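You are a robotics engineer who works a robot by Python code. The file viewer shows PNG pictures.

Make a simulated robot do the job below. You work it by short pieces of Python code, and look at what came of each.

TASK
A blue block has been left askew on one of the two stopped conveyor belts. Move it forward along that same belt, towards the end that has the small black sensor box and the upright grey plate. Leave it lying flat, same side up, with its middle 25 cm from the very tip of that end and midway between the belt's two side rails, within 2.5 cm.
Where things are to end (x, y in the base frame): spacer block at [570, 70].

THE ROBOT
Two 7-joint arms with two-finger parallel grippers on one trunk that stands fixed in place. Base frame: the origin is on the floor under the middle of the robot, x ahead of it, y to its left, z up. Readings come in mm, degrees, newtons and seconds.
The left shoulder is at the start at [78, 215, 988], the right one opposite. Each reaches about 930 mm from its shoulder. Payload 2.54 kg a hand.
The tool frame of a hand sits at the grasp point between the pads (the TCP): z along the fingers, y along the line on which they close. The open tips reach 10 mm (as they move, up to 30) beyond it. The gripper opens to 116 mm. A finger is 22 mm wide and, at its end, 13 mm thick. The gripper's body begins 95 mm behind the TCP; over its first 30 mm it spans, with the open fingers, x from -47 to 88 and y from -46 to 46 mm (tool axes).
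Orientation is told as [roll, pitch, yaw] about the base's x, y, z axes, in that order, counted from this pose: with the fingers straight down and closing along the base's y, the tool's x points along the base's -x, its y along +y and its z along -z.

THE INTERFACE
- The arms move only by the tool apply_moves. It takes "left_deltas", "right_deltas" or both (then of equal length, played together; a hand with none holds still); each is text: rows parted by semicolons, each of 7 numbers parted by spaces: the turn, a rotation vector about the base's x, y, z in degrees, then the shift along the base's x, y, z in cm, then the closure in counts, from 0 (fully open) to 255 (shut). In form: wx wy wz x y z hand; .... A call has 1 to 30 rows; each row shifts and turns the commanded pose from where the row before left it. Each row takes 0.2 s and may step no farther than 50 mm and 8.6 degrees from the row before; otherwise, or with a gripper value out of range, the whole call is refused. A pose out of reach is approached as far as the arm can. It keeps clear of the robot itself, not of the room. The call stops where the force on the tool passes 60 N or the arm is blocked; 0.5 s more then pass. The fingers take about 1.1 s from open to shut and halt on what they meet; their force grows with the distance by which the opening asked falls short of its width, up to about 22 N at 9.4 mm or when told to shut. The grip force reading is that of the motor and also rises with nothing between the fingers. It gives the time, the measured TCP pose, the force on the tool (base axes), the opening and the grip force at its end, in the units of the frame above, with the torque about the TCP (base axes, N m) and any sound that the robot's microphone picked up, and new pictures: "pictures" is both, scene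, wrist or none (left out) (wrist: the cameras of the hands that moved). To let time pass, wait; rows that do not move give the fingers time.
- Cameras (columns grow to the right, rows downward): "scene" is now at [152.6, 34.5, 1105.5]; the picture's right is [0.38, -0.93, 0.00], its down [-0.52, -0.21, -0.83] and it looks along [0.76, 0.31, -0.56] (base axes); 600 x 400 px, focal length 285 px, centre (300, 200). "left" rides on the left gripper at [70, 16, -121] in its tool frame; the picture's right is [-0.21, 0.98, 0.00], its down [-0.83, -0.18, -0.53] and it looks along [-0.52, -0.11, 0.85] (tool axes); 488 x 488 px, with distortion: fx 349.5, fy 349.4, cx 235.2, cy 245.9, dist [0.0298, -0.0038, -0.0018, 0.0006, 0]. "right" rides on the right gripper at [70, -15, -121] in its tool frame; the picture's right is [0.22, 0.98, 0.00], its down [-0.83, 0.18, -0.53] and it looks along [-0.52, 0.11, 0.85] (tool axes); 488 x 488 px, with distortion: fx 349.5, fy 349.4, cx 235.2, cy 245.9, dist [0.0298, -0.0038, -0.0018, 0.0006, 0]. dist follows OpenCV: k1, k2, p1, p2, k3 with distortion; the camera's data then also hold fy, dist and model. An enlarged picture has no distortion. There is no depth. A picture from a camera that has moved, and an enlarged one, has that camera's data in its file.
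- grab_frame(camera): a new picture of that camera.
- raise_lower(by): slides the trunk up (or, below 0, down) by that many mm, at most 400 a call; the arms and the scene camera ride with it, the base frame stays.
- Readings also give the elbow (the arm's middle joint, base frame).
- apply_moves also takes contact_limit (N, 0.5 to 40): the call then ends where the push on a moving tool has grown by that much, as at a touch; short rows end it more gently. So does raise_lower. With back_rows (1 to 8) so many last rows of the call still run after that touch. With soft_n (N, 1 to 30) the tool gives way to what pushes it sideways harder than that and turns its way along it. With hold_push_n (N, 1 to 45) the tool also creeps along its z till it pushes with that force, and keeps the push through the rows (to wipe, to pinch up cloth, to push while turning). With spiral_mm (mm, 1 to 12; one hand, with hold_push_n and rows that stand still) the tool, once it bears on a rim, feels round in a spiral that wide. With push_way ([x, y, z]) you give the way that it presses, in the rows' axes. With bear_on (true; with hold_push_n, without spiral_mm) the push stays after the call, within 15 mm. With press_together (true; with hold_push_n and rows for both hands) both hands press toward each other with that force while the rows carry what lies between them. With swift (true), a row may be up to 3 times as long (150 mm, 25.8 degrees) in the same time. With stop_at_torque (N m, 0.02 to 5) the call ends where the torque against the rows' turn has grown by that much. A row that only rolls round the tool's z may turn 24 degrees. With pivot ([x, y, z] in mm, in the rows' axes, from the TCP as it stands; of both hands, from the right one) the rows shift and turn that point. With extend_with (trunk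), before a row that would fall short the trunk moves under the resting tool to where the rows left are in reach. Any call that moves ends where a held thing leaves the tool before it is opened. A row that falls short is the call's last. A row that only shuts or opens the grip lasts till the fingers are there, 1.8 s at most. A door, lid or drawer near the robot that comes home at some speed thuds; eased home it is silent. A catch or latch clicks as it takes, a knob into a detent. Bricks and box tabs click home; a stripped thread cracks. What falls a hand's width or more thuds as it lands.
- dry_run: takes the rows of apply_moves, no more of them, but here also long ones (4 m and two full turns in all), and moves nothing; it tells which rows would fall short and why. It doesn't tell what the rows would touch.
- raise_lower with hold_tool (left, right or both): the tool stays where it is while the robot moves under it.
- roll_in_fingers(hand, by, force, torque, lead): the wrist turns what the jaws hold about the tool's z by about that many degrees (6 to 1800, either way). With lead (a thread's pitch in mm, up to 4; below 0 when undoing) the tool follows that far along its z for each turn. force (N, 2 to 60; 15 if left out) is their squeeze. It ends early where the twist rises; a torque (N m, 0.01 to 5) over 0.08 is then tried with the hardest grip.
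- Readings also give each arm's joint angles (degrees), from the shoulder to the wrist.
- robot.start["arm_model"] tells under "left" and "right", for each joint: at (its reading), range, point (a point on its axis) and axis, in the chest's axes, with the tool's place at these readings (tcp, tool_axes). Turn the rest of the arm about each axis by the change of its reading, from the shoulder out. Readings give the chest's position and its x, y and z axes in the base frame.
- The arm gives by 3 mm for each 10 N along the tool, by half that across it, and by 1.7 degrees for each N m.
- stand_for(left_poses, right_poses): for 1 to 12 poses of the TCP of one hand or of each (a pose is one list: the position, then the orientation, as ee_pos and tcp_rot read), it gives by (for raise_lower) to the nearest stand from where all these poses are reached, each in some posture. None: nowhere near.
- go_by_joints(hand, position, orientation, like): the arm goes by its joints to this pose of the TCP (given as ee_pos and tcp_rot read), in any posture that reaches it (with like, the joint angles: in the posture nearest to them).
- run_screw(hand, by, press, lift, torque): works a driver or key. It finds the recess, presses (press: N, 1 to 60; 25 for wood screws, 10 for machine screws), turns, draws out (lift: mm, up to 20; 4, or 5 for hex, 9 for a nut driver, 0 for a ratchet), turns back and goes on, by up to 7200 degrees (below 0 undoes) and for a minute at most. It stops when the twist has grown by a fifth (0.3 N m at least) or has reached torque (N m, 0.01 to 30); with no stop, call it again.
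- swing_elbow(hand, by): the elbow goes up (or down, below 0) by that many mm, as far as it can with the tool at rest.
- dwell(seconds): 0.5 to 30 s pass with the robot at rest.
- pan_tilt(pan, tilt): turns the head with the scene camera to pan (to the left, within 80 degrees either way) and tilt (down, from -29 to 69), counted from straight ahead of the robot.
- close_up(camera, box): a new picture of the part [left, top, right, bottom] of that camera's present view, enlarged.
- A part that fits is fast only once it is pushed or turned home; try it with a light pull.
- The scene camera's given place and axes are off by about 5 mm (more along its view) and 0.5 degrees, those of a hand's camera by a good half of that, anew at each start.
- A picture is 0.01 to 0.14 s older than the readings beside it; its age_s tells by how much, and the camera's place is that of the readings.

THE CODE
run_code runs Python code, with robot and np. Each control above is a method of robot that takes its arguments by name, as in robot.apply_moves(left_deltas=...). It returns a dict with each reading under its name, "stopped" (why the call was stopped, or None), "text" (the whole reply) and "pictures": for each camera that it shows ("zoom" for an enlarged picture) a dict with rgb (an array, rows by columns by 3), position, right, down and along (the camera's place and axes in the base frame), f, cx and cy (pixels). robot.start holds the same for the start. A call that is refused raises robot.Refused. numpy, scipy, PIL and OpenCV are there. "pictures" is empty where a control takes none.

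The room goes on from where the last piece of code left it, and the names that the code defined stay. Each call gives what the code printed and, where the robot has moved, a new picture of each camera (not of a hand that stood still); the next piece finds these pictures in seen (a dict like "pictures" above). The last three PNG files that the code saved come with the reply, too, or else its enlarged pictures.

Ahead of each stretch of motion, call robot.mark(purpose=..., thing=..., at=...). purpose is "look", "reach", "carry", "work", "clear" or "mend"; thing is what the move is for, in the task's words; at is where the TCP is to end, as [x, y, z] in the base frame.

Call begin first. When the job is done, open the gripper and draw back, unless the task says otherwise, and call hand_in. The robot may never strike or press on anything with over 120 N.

Request:
begin()

```text
The code runs in /workdir/runs/start0.
time: 0.0
left_ee_pos: [433.1, 378.3, 1088.6]
left_tcp_rot: [0.0, 0.0, 0.0]
left_ft_force: [0.2, 0.4, 0.4]
left_ft_torque: [0.0, 0.0, 0.01]
left_gripper_width: 116.0
left_gripper_force: 0.1
left_joint angles: [-5.8, 131.8, 27.7, 90.2, 133.3, -104.6, 18.8]
left_elbow: [117.5, 470.5, 1227.5]
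right_ee_pos: [402.5, -62.3, 1215.8]
right_tcp_rot: [0.1, 0.0, 0.0]
right_ft_force: [-0.4, 0.3, -0.8]
right_ft_torque: [-0.03, 0.02, 0.02]
right_gripper_width: 116.0
right_gripper_force: 0.1
right_joint angles: [154.7, 18.4, -106.5, 70.8, -32.9, 115.2, -123.4]
right_elbow: [228.3, -311.1, 1292.6]
trunk travel left (down, up): [-224.0, 65.0]
chest position: [47.6, -0.8, 987.4]
chest axes: [[1.0, -0.0002, 0.0], [0.0002, 1.0, 0.0], [0.0, 0.0, 1.0]]
head pan, tilt: [22.2, 34.3]
at 0 s; pictures: scene, right, left
```

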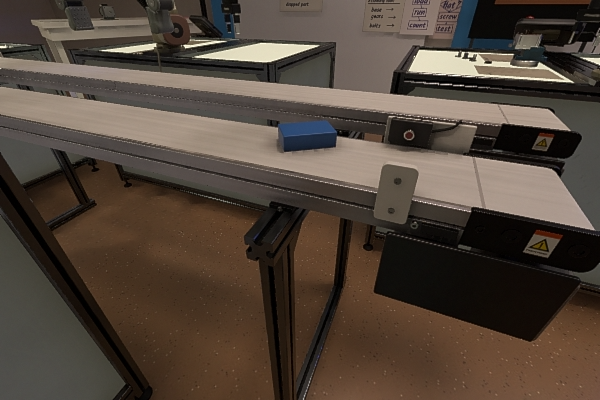

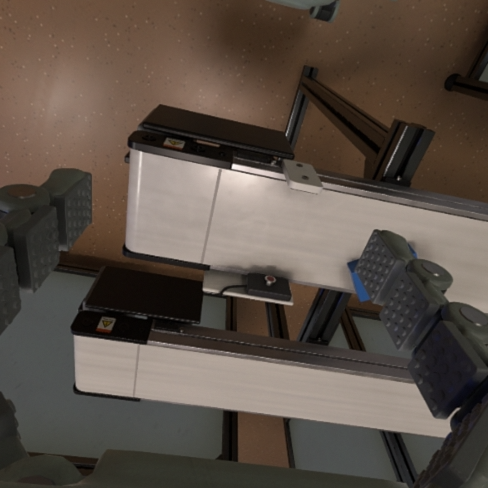

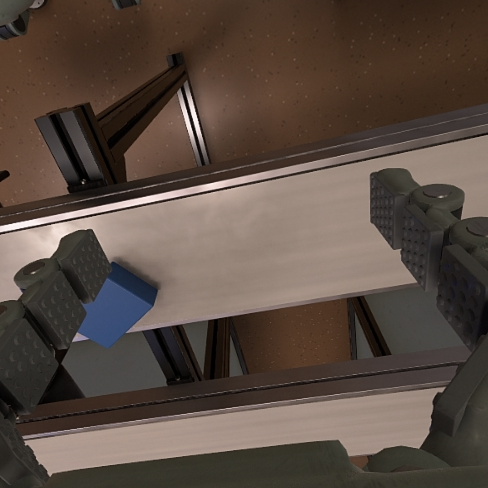

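```python
from PIL import Image
import cv2
P=robot.start['pictures']
for k,v in P.items():
    print(k,{a:b for a,b in v.items() if a!='rgb'})
z1=robot.close_up(camera='scene',box=[255,100,355,167]); 
z2=robot.close_up(camera='scene',box=[360,100,600,280])
z3=robot.close_up(camera='left',box=[50,230,190,370])
for z in (z1,z2,z3):
    print({a:b for a,b in z['pictures']['zoom'].items() if a!='rgb'}, z['pictures']['zoom']['rgb'].shape)
print(robot.start['arm_model'])
```

```text
scene {'position': array([ 152.6,   34.5, 1105.5]), 'right': array([ 0.3777, -0.9259,  0.    ]), 'down': array([-0.5222, -0.2131, -0.8258]), 'along': array([ 0.7646,  0.3119, -0.564 ]), 'f': 284.9, 'cx': 300.0, 'cy': 200.0, 'age_s': 0.038}
right {'position': array([ 334.1,  -79.6, 1337.9]), 'right': array([-0.2131,  0.9771,  0.0025]), 'down': array([0.8261, 0.1787, 0.5344]), 'along': array([ 0.5217,  0.1159, -0.8453]), 'f': 349.5, 'cx': 235.2, 'cy': 245.9, 'fy': 349.4, 'dist': array([ 0.0298, -0.0038, -0.0018,  0.0006,  0.    ]), 'model': 'radial', 'age_s': 0.045}
left {'position': array([ 362.4,  395.1, 1211.6]), 'right': array([0.2148, 0.9766, 0.0023]), 'down': array([ 0.8251, -0.1828,  0.5347]), 'along': array([ 0.5226, -0.113 , -0.8451]), 'f': 349.5, 'cx': 235.2, 'cy': 245.9, 'fy': 349.4, 'dist': array([ 0.0298, -0.0038, -0.0018,  0.0006,  0.    ]), 'model': 'radial', 'age_s': 0.039}
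{'position': array([ 152.6,   34.5, 1105.5]), 'right': array([ 0.3777, -0.9259,  0.    ]), 'down': array([-0.5222, -0.2131, -0.8258]), 'along': array([ 0.7646,  0.3119, -0.564 ]), 'f': 1700.9, 'cx': 270.1, 'cy': 597.0, 'age_s': 0.038} (400, 600, 3)
{'position': array([ 152.6,   34.5, 1105.5]), 'right': array([ 0.3777, -0.9259,  0.    ]), 'down': array([-0.5222, -0.2131, -0.8258]), 'along': array([ 0.7646,  0.3119, -0.564 ]), 'f': 633.1, 'cx': -66.7, 'cy': 222.2, 'age_s': 0.038} (400, 600, 3)
{'position': array([ 362.4,  395.1, 1211.6]), 'right': array([0.2148, 0.9766, 0.0023]), 'down': array([ 0.8251, -0.1828,  0.5347]), 'along': array([ 0.5226, -0.113 , -0.8451]), 'f': 1220.0, 'cx': 643.6, 'cy': 55.4, 'age_s': 0.039} (488, 488, 3)
{'left': {'at': [-5.77, 131.77, 27.67, 90.24, 133.32, -104.65, 18.83], 'range': [[-66.0, 170.0], [-23.0, 147.0], [-147.0, 147.0], [2.0, 144.0], [-164.0, 164.0], [-115.0, 115.0], [-172.0, 172.0]], 'point': [[30.0, 150.6, 0.0], [30.0, 215.0, 0.0], [37.0, 293.3, 69.6], [71.7, 469.8, 237.1], [172.8, 450.7, 277.9], [384.5, 378.5, 336.3], [384.5, 378.5, 281.3]], 'axis': [[0.0, -1.0, 0.0], [0.9949, 0.0, -0.1005], [-0.0669, -0.7458, -0.6628], [0.3957, 0.59, -0.7038], [-0.9157, 0.3124, -0.2528], [-0.3229, -0.9464, 0.0], [0.0, -0.0001, 1.0]], 'slides': [False, False, False, False, False, False, False], 'tcp': [384.5, 378.5, 101.3], 'tool_axes': [[-1.0, 0.0001, 0.0], [0.0001, 1.0, 0.0001], [0.0, 0.0001, -1.0]]}, 'right': {'at': [154.68, 18.44, -106.55, 70.75, -32.89, 115.16, -123.43], 'range': [[-66.0, 170.0], [-23.0, 147.0], [-147.0, 147.0], [2.0, 144.0], [-164.0, 164.0], [-115.0, 115.0], [-172.0, 172.0]], 'point': [[30.0, -150.6, 0.0], [30.0, -215.0, 0.0], [72.6, -248.2, 90.0], [179.8, -307.5, 303.2], [239.2, -237.4, 364.7], [354.6, -63.0, 463.3], [354.7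, -63.0, 408.3]], 'axis': [[0.0, -1.0, 0.0], [0.9039, 0.0, -0.4278], [0.4058, -0.3163, 0.8575], [-0.8279, 0.2702, 0.4915], [0.4992, 0.7543, 0.4264], [-0.834, 0.5518, 0.0004], [0.0004, 0.0013, -1.0]], 'slides': [False, False, False, False, False, False, False], 'tcp': [354.7, -62.7, 228.3], 'tool_axes': [[-1.0, 0.0011, -0.0004], [0.0011, 1.0, 0.0013], [0.0004, 0.0013, -1.0]]}}
at 0 s; pictures: 002_zoom.png, 003_zoom.png, 004_zoom.png
```

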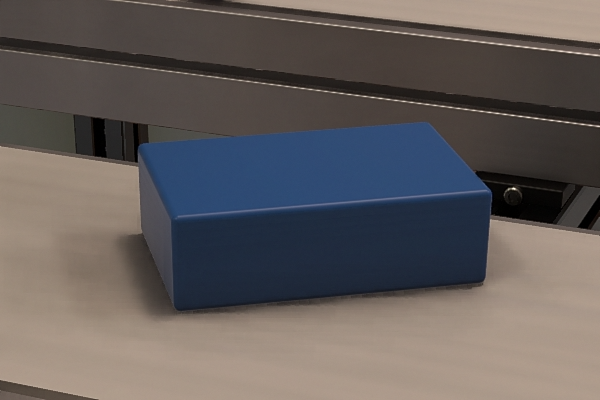

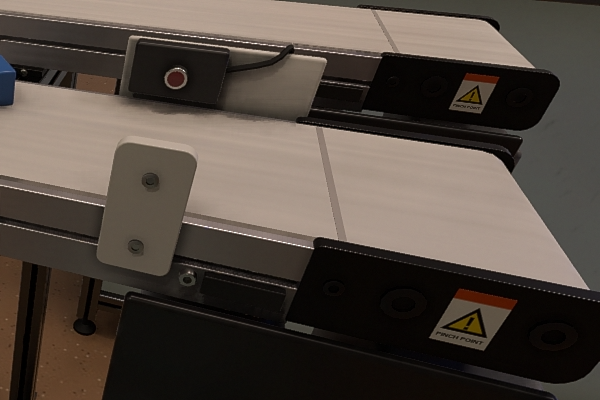

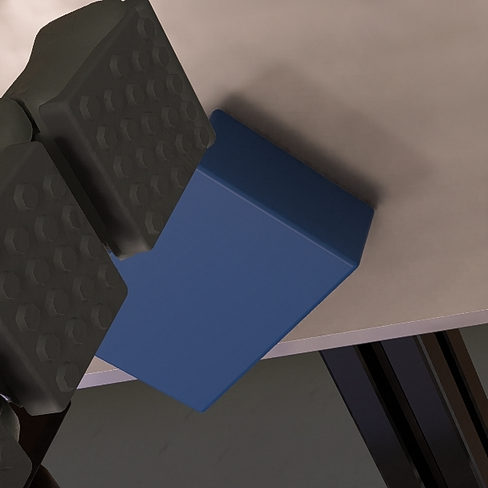

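```python
Z1,Z2,Z3=[z['pictures']['zoom'] for z in (z1,z2,z3)]
Z4=robot.close_up(camera='right',box=[110,110,300,300])['pictures']['zoom']
Z5=robot.close_up(camera='right',box=[270,140,450,320])['pictures']['zoom']
def ray(c,u,v):
    if 'dist' in c:
        K=np.array([[c['f'],0,c['cx']],[0,c['fy'],c['cy']],[0,0,1]])
        x,y=cv2.undistortPoints(np.array([[[u,v]]],float),K,c['dist'])[0,0]
    else:
        x=(u-c['cx'])/c['f'];y=(v-c['cy'])/c['f']
    d=c['along']+x*c['right']+y*c['down']
    return c['position'],d/np.linalg.norm(d)
def tri(*obs):
    A=np.zeros((3,3));b=np.zeros(3);R=[ray(*o) for o in obs]
    for p,d in R:
        M=np.eye(3)-np.outer(d,d);A+=M;b+=M@p
    X=np.linalg.solve(A,b)
    return X.round(1),[round(np.linalg.norm(np.cross(X-p,d)),1) for p,d in R]
def onz(c,u,v,z):
    p,d=ray(c,u,v);return (p+d*(z-p[2])/d[2]).round(1)
def proj(c,X):
    q=np.array(X)-c['position'];return (c['cx']+c['f']*(q@c['right'])/(q@c['along']),c['cy']+c['f']*(q@c['down'])/(q@c['along']))
print(tri((Z1,175,217),(Z3,197,165)))
print(tri((Z1,140,145),(Z3,359,265)))
print(tri((Z1,177,309),(Z3,218,108)))
print(tri((Z1,142,233),(Z3,375,208)))
print(tri((Z1,429,122),(Z3,200,412)))
```

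```text
(array([545.4, 223.1, 931.3]), [np.float64(1.0), np.float64(1.0)])
(array([591.7, 255.9, 931.6]), [np.float64(1.0), np.float64(1.0)])
(array([543.2, 222.4, 905.5]), [np.float64(1.1), np.float64(1.1)])
(array([591.3, 256.1, 904.5]), [np.float64(0.7), np.float64(0.7)])
(array([641.7, 182.5, 932.1]), [np.float64(1.1), np.float64(1.1)])
at 0 s; pictures: 005_zoom.png, 006_zoom.png
```

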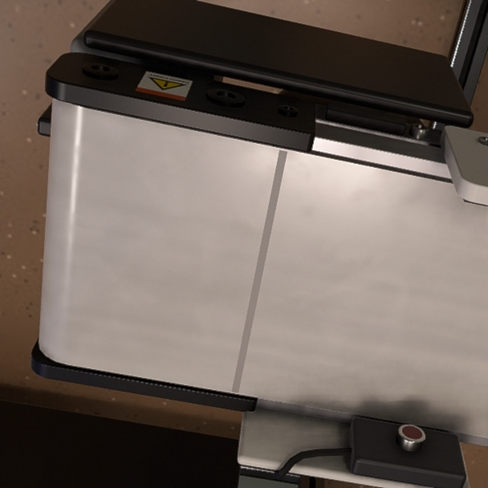

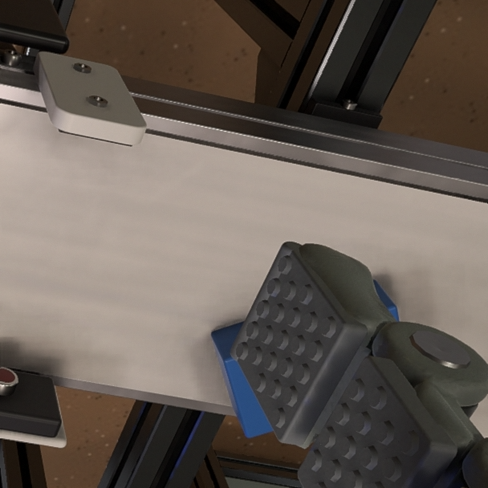

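```python
print('seam near',tri((Z2,342,239),(Z4,283,152)))
print('seam far',tri((Z2,319,127),(Z4,236,391)))
print('sensor',tri((Z2,175,78),(Z4,411,434)))
print('block near right top',tri((Z1,491,191),(Z5,220,355)),'bottom',tri((Z1,484,283),(Z5,211,330)),'far right top',tri((Z1,429,122),(Z5,247,437),(Z3,200,412)))
print('plate top',tri((Z2,124,137),(Z5,137,146)),tri((Z2,193,146),(Z5,57,132)))
for uv in [(175,217),(140,145),(429,122),(491,191)]: print('top',onz(Z1,*uv,931.5))
for uv in [(53,100),(42,345),(46,90),(32,360),(310,151),(256,399),(450,182),(480,440)]: print('Z4',uv,onz(Z4,*uv,904),onz(Z4,*uv,885))
for uv in [(150,132),(480,201),(60,378),(220,402),(60,386),(220,413)]: print('Z5',uv,onz(Z5,*uv,904))
for uv in [(300,340),(480,313),(300,352),(480,326)]: print('Z3',uv,onz(Z3,*uv,904))
for uv in [(10,232),(250,185),(480,137),(300,299),(400,282)]: print('L',uv,onz(P['left'],*uv,904))
```

```text
seam near (array([491.3, -64.2, 906.2]), [np.float64(0.5), np.float64(0.5)])
seam far (array([639.2, -64.1, 906.5]), [np.float64(1.2), np.float64(1.2)])
sensor (array([631. ,  38.1, 930.7]), [np.float64(0.4), np.float64(0.4)])
block near right top (array([590.9, 146.9, 933.7]), [np.float64(1.0), np.float64(1.0)]) bottom (array([592.7, 148.8, 906.4]), [np.float64(0.6), np.float64(0.6)]) far right top (array([641.6, 182.8, 932.4]), [np.float64(1.1), np.float64(0.5), np.float64(1.2)])
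plate top (array([480.5,  56.4, 949.2]), [np.float64(0.6), np.float64(0.6)]) (array([481.6,  20.3, 949.9]), [np.float64(0.1), np.float64(0.1)])
top [547.  223.1 931.5]
top [594.2 256.4 931.5]
top [646.2 183.2 931.5]
top [597.6 149.5 931.5]
Z4 (53, 100) [ 490.2 -177.8  904. ] [ 497.1 -182.1  885. ]
Z4 (42, 345) [ 633.4 -175.8  904. ] [ 646.5 -180.   885. ]
Z4 (46, 90) [ 486.  -181.3  904. ] [ 492.7 -185.8  885. ]
Z4 (32, 360) [ 644.9 -180.9  904. ] [ 658.5 -185.3  885. ]
Z4 (310, 151) [488.9 -50.6 904. ] [495.7 -49.3 885. ]
Z4 (256, 399) [644.8 -50.3 904. ] [658.4 -49.1 885. ]
Z4 (450, 182) [489.9  22.7 904. ] [496.7  27.2 885. ]
Z4 (480, 440) [646.1  88.6 904. ] [659.8  95.9 885. ]
Z5 (150, 132) [489.3  76.6 904. ]
Z5 (480, 201) [489.4 255.  904. ]
Z5 (60, 378) [644.4  78.5 904. ]
Z5 (220, 402) [641.6 175.5 904. ]
Z5 (60, 386) [650.   80.2 904. ]
Z5 (220, 413) [649.4 178.7 904. ]
Z3 (300, 340) [641.7 211.4 904. ]
Z3 (480, 313) [642.9 276.4 904. ]
Z3 (300, 352) [647.2 209.2 904. ]
Z3 (480, 326) [648.8 274.7 904. ]
L (10, 232) [487.9 136.6 904. ]
L (250, 185) [489.7 382.  904. ]
L (480, 137) [490.3 582.9 904. ]
L (300, 299) [639.5 411.2 904. ]
L (400, 282) [638.5 522.  904. ]
at 0 s; pictures: none, as the robot has not moved
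```

```python
def prof(n):
    w=np.minimum(np.minimum(np.arange(1,n+1),np.arange(n,0,-1)),2.5).astype(float)
    return w/w.sum()
def rows(d,yaw,n,g0,g1):
    w=prof(n);s=np.cumsum(w)
    return [[0,0,yaw*a,*(np.array(d)*a/10),round(g0+(g1-g0)*b)] for a,b in zip(w,s)]
def txt(R): return '; '.join(' '.join(f'{x:.3f}' for x in r[:6])+f' {int(r[6])}' for r in R)
p0=np.array(robot.start['left_ee_pos'])
pre=np.array([594,203,995.])
R1=rows(pre-p0,-55.5,10,0,60)
R=R1+rows([0,0,-58],0,3,60,60)+rows([0,0,35],0,2,255,255)+rows([-26,-133,0],-34.5,7,255,255)+rows([0,0,-35],0,2,255,255)+rows([0,0,110],0,4,60,60)
print(robot.dry_run(left_deltas=txt(R))['text'])
```

```text
left hand would fall short: row 19, 20, 21, 22, 26, 27, 28 (row 19: joint 1, 2 at its end (1 is at the shoulder); short by 26.0 mm and 6.0 degrees; another posture of the arm reaches the last pose; with extend_with the robot looks for a place from which the rows are in reach)
at 0 s; pictures: scene
```

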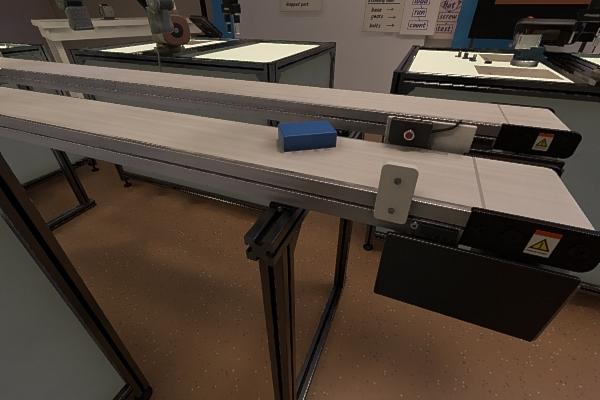

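```python
def plan(p0,yaw,dy):
    return [[0,0,yaw,*((pre-p0)/10),60],[0,0,0,0,0,-5.8,60],[0,0,0,0,0,3,255],[0,0,dy,-2.6,-13.3,0,255],[0,0,0,0,0,-3,255],[0,0,0,0,0,11,60]]
for h in ('left','right'):
    for yaw,dy in ((-55.5,-34.5),(-55.5,0),(124.5,-34.5),(34.5,-34.5)):
        r=robot.dry_run(**{h+'_deltas':txt(plan(np.array(robot.start[h+'_ee_pos']),yaw,dy))})
        print(h,yaw,dy,r['text'])
```

```text
left -55.5 -34.5 left hand would fall short: row 4, 5, 6 (row 4: joint 1, 2 at its end (1 is at the shoulder); short by 82.0 mm and 21.0 degrees; another posture of the arm reaches the last pose; with extend_with the robot looks for a place from which the rows are in reach)
left -55.5 0 left hand would fall short: row 4, 5, 6 (row 4: joint 1, 2 at its end (1 is at the shoulder); short by 87.0 mm and 0.0 degrees; another posture of the arm reaches the last pose; with extend_with the robot looks for a place from which the rows are in reach)
left 124.5 -34.5 left hand would fall short: row 4, 5, 6 (row 4: joint 1, 2 at its end (1 is at the shoulder); short by 87.0 mm and 22.0 degrees; another posture of the arm reaches the last pose; with extend_with the robot looks for a place from which the rows are in reach)
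left 34.5 -34.5 left hand would fall short: row 4, 5, 6 (row 4: joint 1, 2 at its end (1 is at the shoulder); short by 82.0 mm and 21.0 degrees; another posture of the arm reaches the last pose; with extend_with the robot looks for a place from which the rows are in reach)
right -55.5 -34.5 right hand would fall short: row 1, 2, 3 (row 1: the arm would meet the robot's body; short by 53.0 mm and 7.0 degrees; another posture of the arm reaches the last pose; with extend_with the robot looks for a place from which the rows are in reach)
right -55.5 0 right hand would fall short: row 1, 2, 3 (row 1: the arm would meet the robot's body; short by 53.0 mm and 7.0 degrees; another posture of the arm reaches the last pose; with extend_with the robot looks for a place from which the rows are in reach)
right 124.5 -34.5 right hand would fall short: row 1, 2, 3, 4, 5, 6 (row 1: joint 6, 7 at its end (1 is at the shoulder); short by 201.0 mm and 64.0 degrees; another posture of the arm reaches the last pose; with extend_with the robot looks for a place from which the rows are in reach)
right 34.5 -34.5 right hand would fall short: row 1, 2, 3 (row 1: joint 2 at its end (1 is at the shoulder); short by 37.0 mm and 3.0 degrees; another posture of the arm reaches the last pose; with extend_with the robot looks for a place from which the rows are in reach)
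at 0 s; pictures: scene
```

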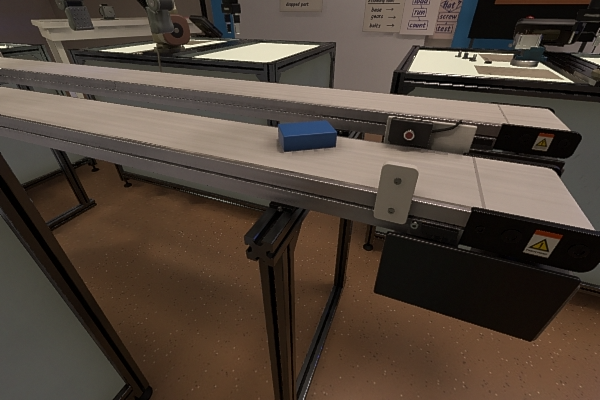

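```python
from scipy.spatial.transform import Rotation as Ro
def ori(yaw,lean): return Ro.from_euler('xyz',[0,-lean,yaw],degrees=True)
def seg(d,rv,n,g0,g1):
    w=prof(n);s=np.cumsum(w)
    return [[*(np.array(rv)*a),*(np.array(d)*a/10),round(g0+(g1-g0)*b)] for a,b in zip(w,s)]
O=[0,0,0]
for lean in (10,15,20,25):
    Rg=ori(-55.5,lean)
    print(lean,'wrist dir',Rg.apply([0,0,1]).round(2))
    R=seg(pre-p0,Rg.as_rotvec(degrees=True),10,0,60)+seg([0,0,-58],O,3,60,60)+seg([0,0,25],O,2,255,255)+seg([-26,-133,0],[0,0,-34.5],7,255,255)+seg([0,0,-25],O,2,255,255)+seg([0,40,110],O,4,60,60)
    print(robot.dry_run(left_deltas=txt(R))['text'])
```

```text
10 wrist dir [-0.1   0.14  0.98]
left hand would fall short: row 21, 22 (row 21: joint 1, 2 at its end (1 is at the shoulder); short by 16.0 mm and 4.0 degrees; another posture of the arm reaches the last pose; with extend_with the robot looks for a place from which the rows are in reach)
15 wrist dir [-0.15  0.21  0.97]
every row is in reach
20 wrist dir [-0.19  0.28  0.94]
every row is in reach
25 wrist dir [-0.24  0.35  0.91]
every row is in reach
at 0 s; pictures: scene
```

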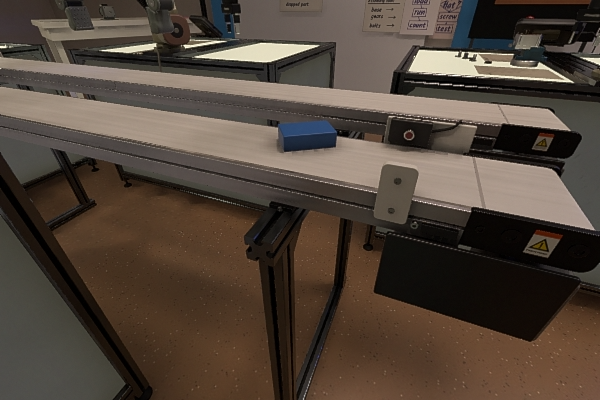

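```python
Rg=ori(-55.5,20); back=Rg.apply([0,0,1])
grasp=np.array([592,206,935.])
pre=grasp+55*back
robot.mark(purpose='reach',thing='blue block',at=grasp.tolist())
r=robot.apply_moves(left_deltas=txt(seg(pre-p0,Rg.as_rotvec(degrees=True),10,0,60)),pictures='both')
print(r['text'])
W=r['pictures']['left']
ZA=robot.close_up(camera='left',box=[40,90,440,490])['pictures']['zoom']
ZB=robot.close_up(camera='scene',box=[210,40,390,160])['pictures']['zoom']
```

```text
time: 2.5
left_ee_pos: [581.6, 221.3, 987.5]
left_tcp_rot: [-0.1, -19.9, -55.7]
left_ft_force: [-0.7, -0.4, -0.1]
left_ft_torque: [0.0, -0.01, 0.03]
left_gripper_width: 90.3
left_gripper_force: 0.0
left_joint angles: [-35.4, 135.1, 47.0, 90.6, 133.6, -72.9, -25.1]
left_elbow: [239.1, 452.6, 1189.6]
right_ee_pos: [402.5, -62.3, 1215.8]
right_tcp_rot: [0.1, 0.0, 0.0]
right_ft_force: [-0.4, 0.3, 0.7]
right_ft_torque: [0.04, 0.0, 0.04]
right_gripper_width: 116.0
right_gripper_force: 0.0
right_joint angles: [154.7, 18.5, -106.5, 70.8, -32.9, 115.2, -123.4]
right_elbow: [228.3, -311.1, 1292.6]
left joints allow a turn about the tool's z of: [150.0, -210.0]
trunk travel left (down, up): [-224.0, 65.0]
chest position: [47.6, -0.8, 987.4]
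chest axes: [[1.0, 0.0, 0.0], [0.0, 1.0, -0.0001], [0.0, 0.0001, 1.0]]
head pan, tilt: [22.2, 34.3]
Traceback (most recent call last):
  File "code7", line 9, in <module>
    ZA=robot.close_up(camera='left',box=[40,90,440,490])['pictures']['zoom']
       ~~~~~~~~~~~~~~^^^^^^^^^^^^^^^^^^^^^^^^^^^^^^^^^^^
Refused: 490 is not a number from 0 to 488
at 3 s; pictures: scene, left
```

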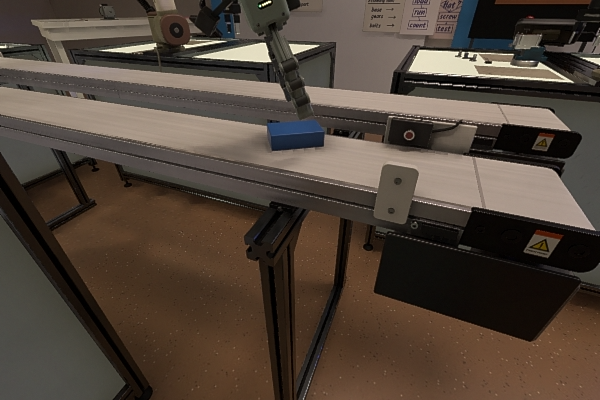

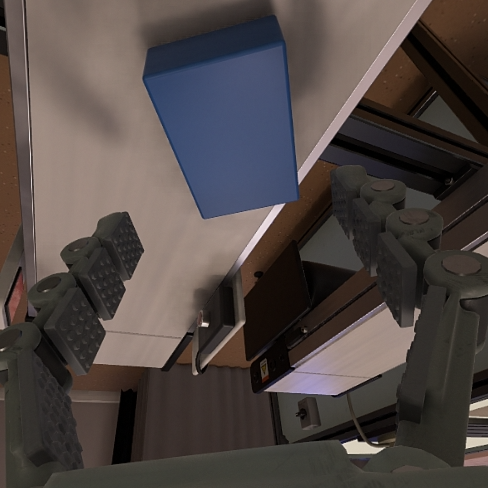

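```python
ZA=robot.close_up(camera='left',box=[100,0,380,280])['pictures']['zoom']
ZB=robot.close_up(camera='scene',box=[230,70,365,160])['pictures']['zoom']
ZC=robot.close_up(camera='scene',box=[255,100,355,167])['pictures']['zoom']
```

```text
at 3 s; pictures: 025_zoom.png, 026_zoom.png, 027_zoom.png
```

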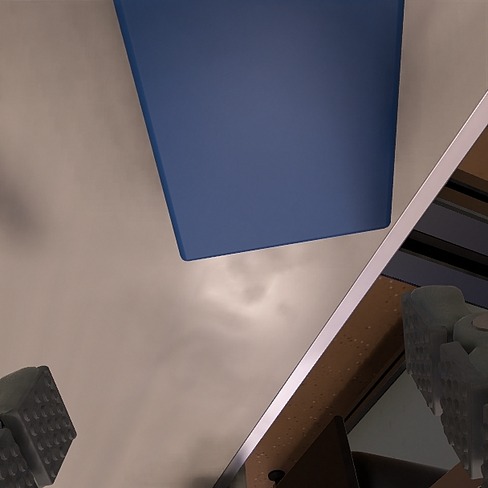

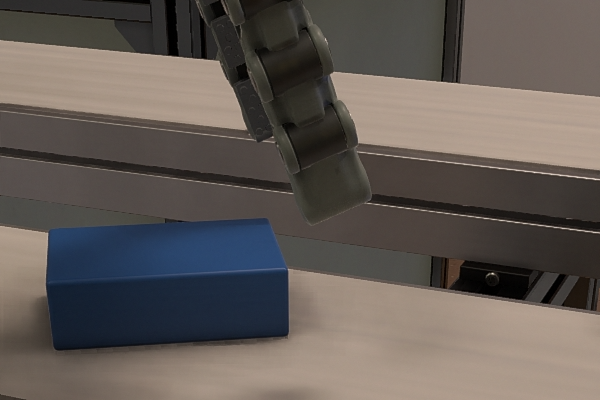

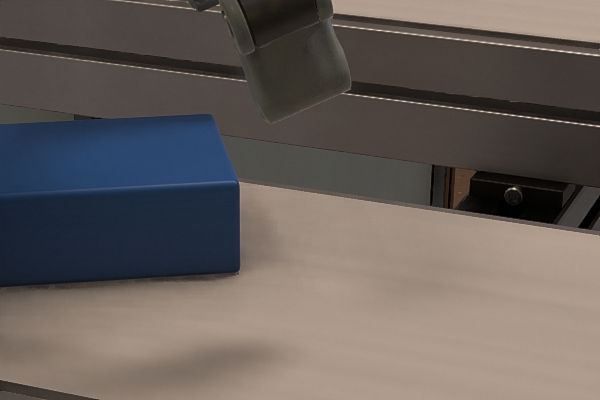

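```python
import time
def blue(c,box):
    a=c['rgb'].astype(int); m=(a[...,2]>a[...,0]+20)&(a[...,2]>a[...,1]+8)
    mm=np.zeros_like(m); mm[box[1]:box[3],box[0]:box[2]]=m[box[1]:box[3],box[0]:box[2]]
    v,u=np.nonzero(mm); return len(u),u.mean().round(1),v.mean().round(1)
for i in range(4):
    g=robot.grab_frame(camera='scene'); print(g.get('time'),blue(g['pictures']['scene'],[100,95,420,190])); time.sleep(0.4)
W=robot.grab_frame(camera='left')['pictures']['left']
ZB=robot.close_up(camera='scene',box=[200,80,335,170])['pictures']['zoom']
Image.fromarray(g['pictures']['scene']['rgb']).save('s.png');Image.fromarray(W['rgb']).save('w.png');Image.fromarray(ZB['rgb']).save('z.png')
```

```text
None (1262, np.float64(267.3), np.float64(132.0))
None (1262, np.float64(267.2), np.float64(132.0))
None (1258, np.float64(267.2), np.float64(132.0))
None (1262, np.float64(267.3), np.float64(132.0))
at 3 s; pictures: s.png, w.png, z.png
```

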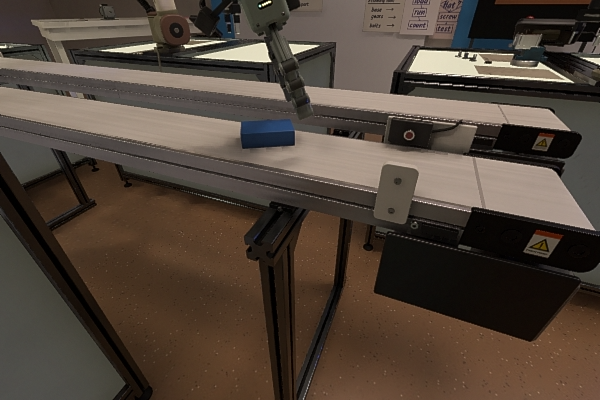

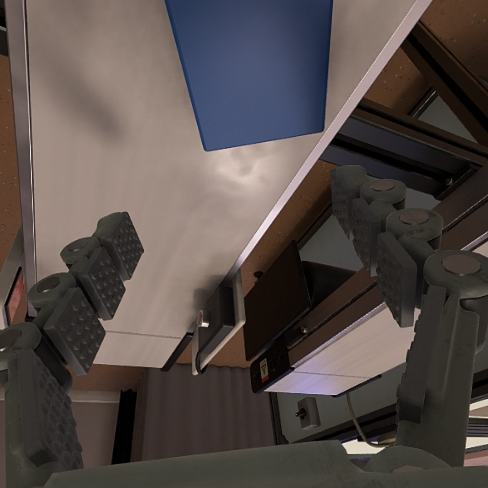

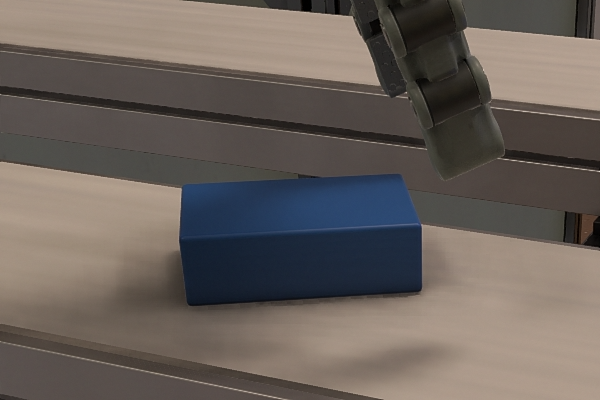

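```python
print(tri((ZB,421,224),(ZA,184,262)),tri((ZB,401,174),(ZA,391,227)))
C=np.array([onz(ZB,*uv,932.5) for uv in [(180,238),(182,185),(401,174),(421,224)]]);print(C,C.mean(0))
print([onz(W,*uv,932.5) for uv in [(205,151),(324,132),(166,2),(333,2)]])
for a,b in ((0,3),(1,2)):
    d=C[b]-C[a];print(np.degrees(np.arctan2(d[1],d[0])),np.linalg.norm(d))
# fingertips in tool frame
tp=np.array(r['left_ee_pos']);Rt=ori(-55.7,19.9).as_matrix()@np.diag([-1,1,-1])
def ontool(c,u,v,y):
    p,d=ray(c,u,v);p=Rt.T@(p-tp);d=Rt.T@d;return (p+d*(y-p[1])/d[1]).round(1)
for uv in [(128,212),(144,249),(128,281),(110,238)]: print(ontool(W,*uv,-45.1))
for uv in [(335,167),(332,210),(350,238)]: print(ontool(W,*uv,45.1))
for uv in [(443,181),(505,154)]: q=ontool(ZB,*uv,-50);print(q,(tp+Rt@q).round(1))
for uv in [(27,30),(35,270),(413,3),(240,256),(10,30),(429,3)]: print(onz(W,*uv,905))
```

```text
(array([571.7, 215.8, 933.3]), [np.float64(0.8), np.float64(0.8)]) (array([622.2, 246.1, 932.9]), [np.float64(0.7), np.float64(0.7)])
[[528.6 293.1 932.5]
 [578.8 323.4 932.5]
 [624.7 246.7 932.5]
 [575.2 216.6 932.5]] [576.825 269.95  932.5  ]
[array([570.9, 216.6, 932.5]), array([621.7, 246.2, 932.5]), array([538.1, 271. , 932.5]), array([593.8, 292.6, 932.5])]
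-58.65230276968929 89.57572215728996
-59.102201742143166 89.38512180447039
[ 12.8 -45.1  13.8]
[ -6.7 -45.1  13.9]
[ -5.  -45.1 -12. ]
[ 14.1 -45.1 -10.1]
[10.2 45.1 22.8]
[-17.5  45.1  36.2]
[-13.9  45.1   3.2]
[  8.5 -50.   23. ] [540.2 193.3 963. ]
[-14.2 -50.   23. ] [552.2 175.6 970.7]
[486.9 230.1 905. ]
[486.   40.7 905. ]
[638.6 300.  905. ]
[639.2 107.7 905. ]
[480.4 227.5 905. ]
[645.4 302.5 905. ]
at 3 s; pictures: none, as the robot has not moved
```

```python
grasp=np.array([572,273.5,936.5])
pre2=np.array([571.5,274,972.])
robot.mark(purpose='reach',thing='blue block',at=grasp.tolist())
r=robot.apply_moves(left_deltas=txt(seg(pre2-pre,[0,0,-3.3],4,60,60)),pictures='both')
print(r['text'][:330])
W=robot.grab_frame(camera='left')['pictures']['left']
ZB=robot.close_up(camera='scene',box=[200,80,335,170])['pictures']['zoom']
```

```text
time: 4.1
left_ee_pos: [569.3, 275.5, 973.7]
left_tcp_rot: [0.0, -20.3, -58.8]
left_ft_force: [-0.7, 0.5, -0.4]
left_ft_torque: [0.01, 0.02, 0.02]
left_gripper_width: 90.3
left_gripper_force: 0.0
left_joint angles: [-34.5, 127.9, 45.3, 91.3, 131.3, -75.8, -32.8]
left_elbow: [216.6, 483.3, 1165.4]
right_ee_pos: [402.5, -62.2, 121
at 4 s; pictures: scene, left, 036_zoom.png
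```

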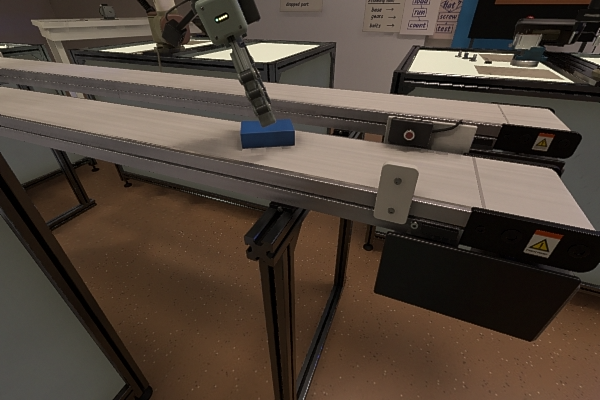

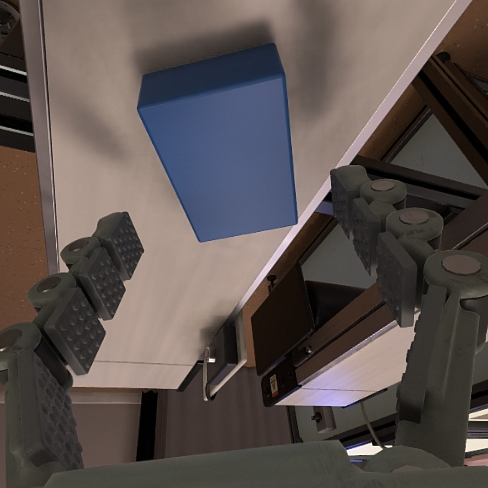

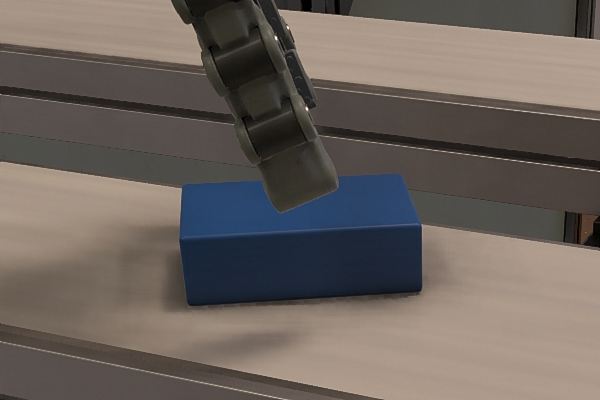

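```python
C=np.array([onz(W,*uv,933) for uv in [(137,108),(285,72),(298,223),(199,242)]]);print(C,C.mean(0))
assert np.linalg.norm(C.mean(0)[:2]-[574,270])<5
robot.mark(purpose='reach',thing='blue block',at=grasp.tolist())
r=robot.apply_moves(left_deltas=txt(seg(grasp-pre2,O,4,60,60)+[[0,0,0,0,0,0,255]]),pictures='both')
print(r['stopped'],r['text'][:330])
ZB=robot.close_up(camera='scene',box=[200,80,335,170])['pictures']['zoom']
```

```text
[[526.  294.3 933. ]
 [575.8 324.5 933. ]
 [620.7 249.8 933. ]
 [570.8 219.4 933. ]] [573.325 272.    933.   ]
None time: 6.6
left_ee_pos: [571.1, 273.4, 938.3]
left_tcp_rot: [0.1, -19.9, -58.8]
left_ft_force: [-0.8, -0.2, -0.3]
left_ft_torque: [0.04, 0.04, 0.01]
left_gripper_width: 60.1
left_gripper_force: 22.0
left_joint angles: [-36.7, 126.8, 43.8, 94.2, 129.2, -71.7, -32.4]
left_elbow: [219.4, 484.7, 1155.0]
right_ee_pos: [402.5, -62.3, 1
at 7 s; pictures: scene, left, 039_zoom.png
```

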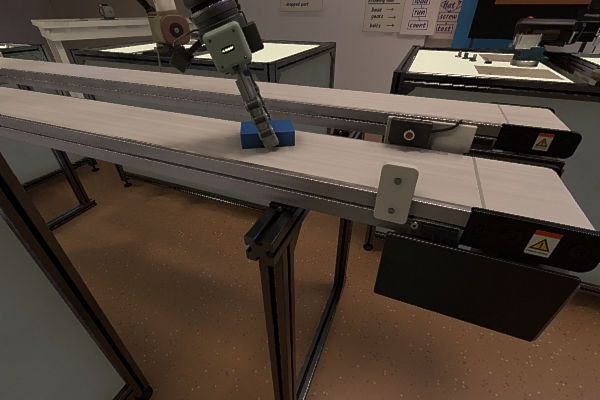

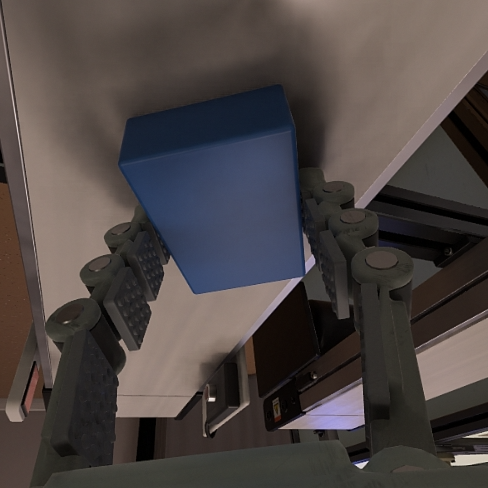

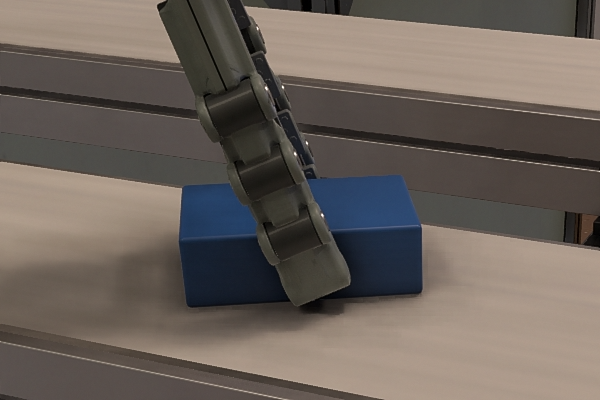

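```python
goal=np.array([567,72,936.5])
d=goal-grasp
w=np.array([0,0.03,0.09,0.15,0.17,0.17,0.16,0.12,0.08,0.03,0]);w/=w.sum()
dz=np.array([8,10,7,3,0,0,0,-3,-6,-7,-5])
RC=[[0,0,-31.2*a,d[0]*a/10,d[1]*a/10,z/10,255] for a,z in zip(w,dz)]
t=robot.dry_run(left_deltas=txt(RC+[[0,0,0,0,0,-0.9,255]]+seg([0,50,120],O,5,90,90)))['text'];print(t)
if 'every row' in t:
    robot.mark(purpose='carry',thing='blue block',at=goal.tolist())
    r=robot.apply_moves(left_deltas=txt(RC),pictures='both')
    print(r['stopped'],r['text'][:330])
    ZB=robot.close_up(camera='scene',box=[330,95,480,195])['pictures']['zoom']
```

```text
every row is in reach
None time: 9.1
left_ee_pos: [566.9, 70.9, 945.0]
left_tcp_rot: [0.1, -19.9, -90.0]
left_ft_force: [-0.5, 0.1, -0.5]
left_ft_torque: [-0.02, 0.01, 0.03]
left_gripper_width: 60.1
left_gripper_force: 21.9
left_joint angles: [-53.0, 146.9, 65.1, 88.0, 134.1, -74.3, -44.3]
left_elbow: [327.5, 392.9, 1160.4]
right_ee_pos: [402.6, -62.3, 12
at 9 s; pictures: scene, left, 043_zoom.png
```

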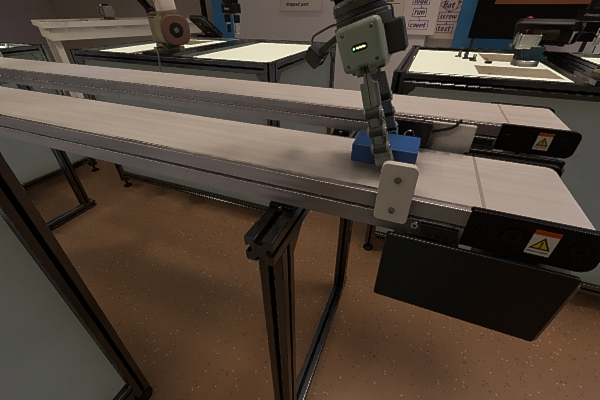

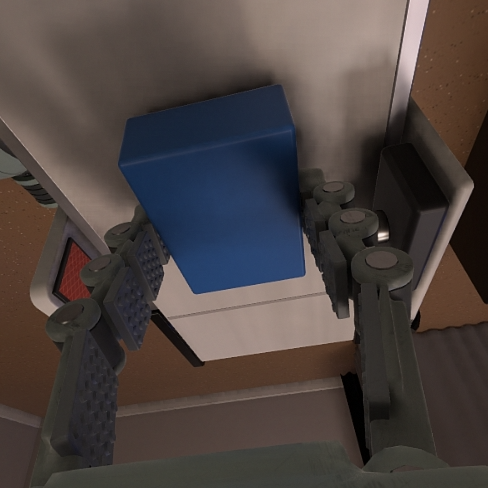

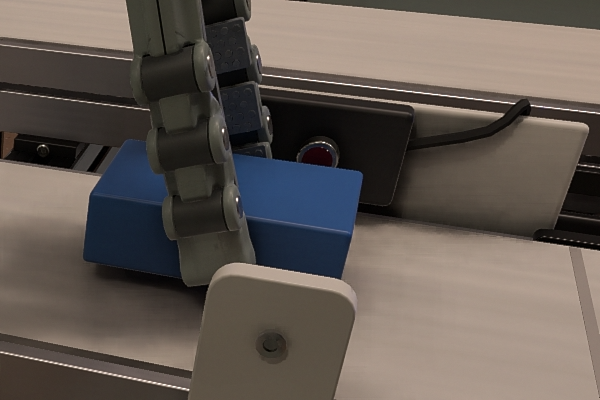

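```python
robot.mark(purpose='carry',thing='blue block',at=goal.tolist())
r=robot.apply_moves(left_deltas=txt([[0,0,0,0,0,-z/10,255] for z in (3,2.5,1.5,1.2)]),contact_limit=3,pictures='none')
print(r['stopped'],r['text'][:330])
ZB=robot.close_up(camera='scene',box=[330,95,480,195])['pictures']['zoom']
```

```text
None time: 10.2
left_ee_pos: [566.7, 72.9, 937.2]
left_tcp_rot: [0.2, -20.0, -90.0]
left_ft_force: [-0.7, -0.1, 1.6]
left_ft_torque: [-0.02, 0.02, 0.03]
left_gripper_width: 60.1
left_gripper_force: 22.0
left_joint angles: [-53.4, 146.6, 64.7, 88.7, 133.6, -73.4, -44.3]
left_elbow: [326.9, 392.3, 1159.8]
right_ee_pos: [402.3, -62.2, 1
at 10 s; pictures: scene, left, 046_zoom.png
```

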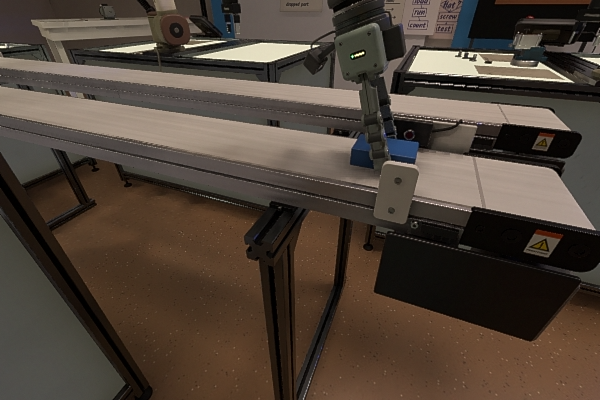

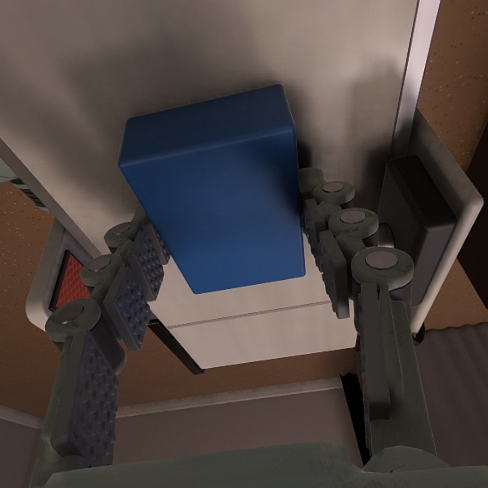

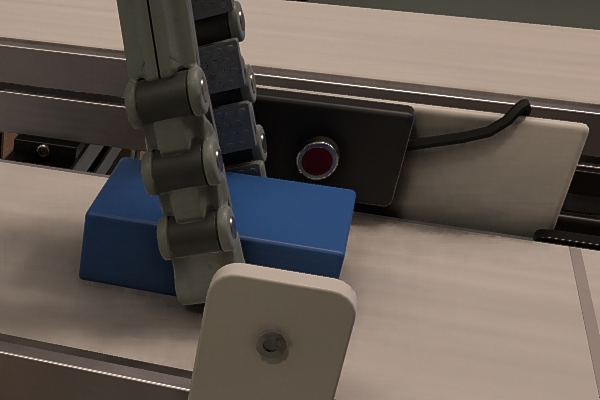

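```python
robot.mark(purpose='clear',thing='blue block',at=[567,127,1066])
RB=seg([0,55,130],O,7,90,90)
for i,g in zip((4,5,6),(60,30,0)): RB[i][6]=g
r=robot.apply_moves(left_deltas=txt([[0,0,0,0,0,0,90]]+RB),pictures='both')
print(r['stopped'],r['text'][:330])
for i in range(3):
    g=robot.grab_frame(camera='scene'); print(blue(g['pictures']['scene'],[100,120,480,190])); time.sleep(0.5)
W=robot.grab_frame(camera='left')['pictures']['left']
ZB=robot.close_up(camera='scene',box=[330,95,480,195])['pictures']['zoom']
ZR=robot.close_up(camera='right',box=[110,100,350,340])['pictures']['zoom']
```

```text
None time: 12.9
left_ee_pos: [565.2, 127.9, 1066.1]
left_tcp_rot: [0.1, -19.9, -89.9]
left_ft_force: [-0.9, -0.7, 0.1]
left_ft_torque: [0.02, 0.01, -0.01]
left_gripper_width: 115.9
left_gripper_force: 0.0
left_joint angles: [-45.3, 146.2, 67.8, 74.8, 139.3, -91.6, -49.9]
left_elbow: [296.2, 391.8, 1194.4]
right_ee_pos: [402.4, -62.3,
(1629, np.float64(382.4), np.float64(150.0))
(1629, np.float64(382.4), np.float64(150.0))
(1628, np.float64(382.3), np.float64(150.0))
at 13 s; pictures: scene, left, 053_zoom.png, 054_zoom.png
```

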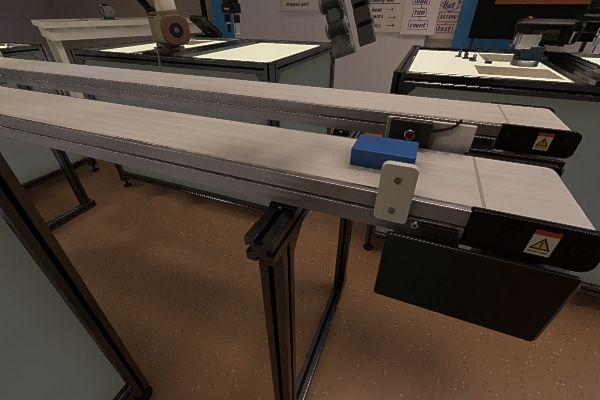

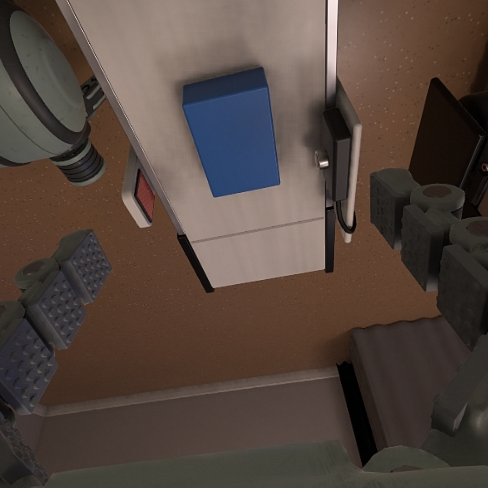

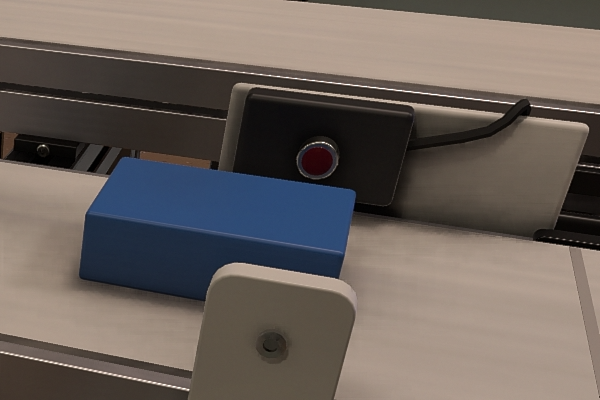

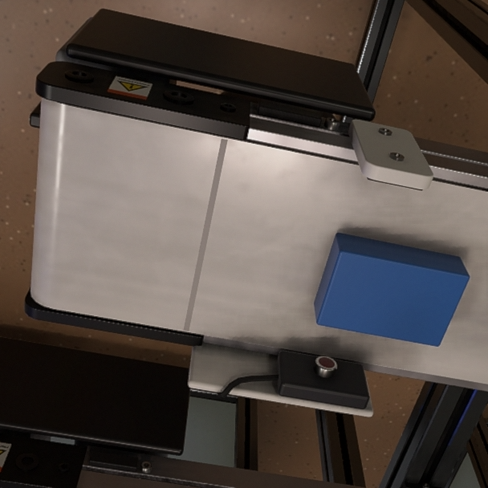

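```python
robot.dwell(seconds=2)
print(blue(robot.grab_frame(camera='scene')['pictures']['scene'],[100,120,480,190]))
T=[tri((ZB,86,213),(W,183,104),(ZR,469,276)),tri((ZB,123,156),(W,267,86),(ZR,440,347)),tri((ZB,355,190),(W,279,184),(ZR,316,322)),tri((ZB,346,253),(W,214,197),(ZR,338,252))]
print(T); c=np.mean([t[0] for t in T],0);print('centre',c)
print('tip',onz(ZR,36,200,885),onz(ZR,36,80,885),'rails',onz(ZR,300,150,905.5),onz(ZR,470,379,905.5))
```

```text
(1628, np.float64(382.4), np.float64(150.0))
[(array([538.7, 112.3, 931.6]), [np.float64(1.6), np.float64(2.6), np.float64(1.1)]), (array([596.3, 111.9, 933.2]), [np.float64(2.1), np.float64(2.5), np.float64(1.2)]), (array([595.4,  22.5, 932. ]), [np.float64(2.1), np.float64(3.0), np.float64(1.1)]), (array([538.3,  22.4, 932. ]), [np.float64(2.0), np.float64(3.7), np.float64(2.0)])]
centre [567.175  67.275 932.2  ]
tip [ 569. -182.  885.] [ 485.5 -186.4  885. ] rails [487.8 -15.5 905.5] [640.1 159.1 905.5]
at 15 s; pictures: scene
```

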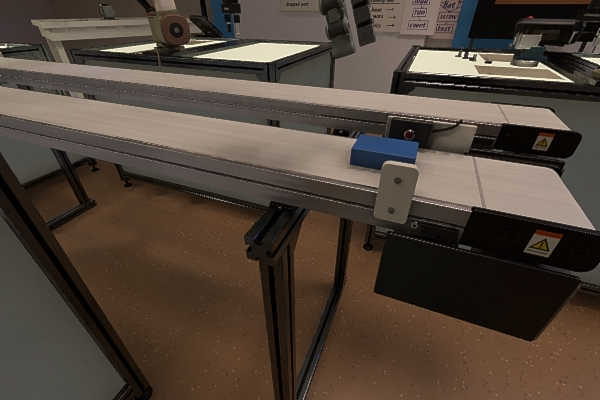

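Request:
hand_in()

```text
Handed in.
```

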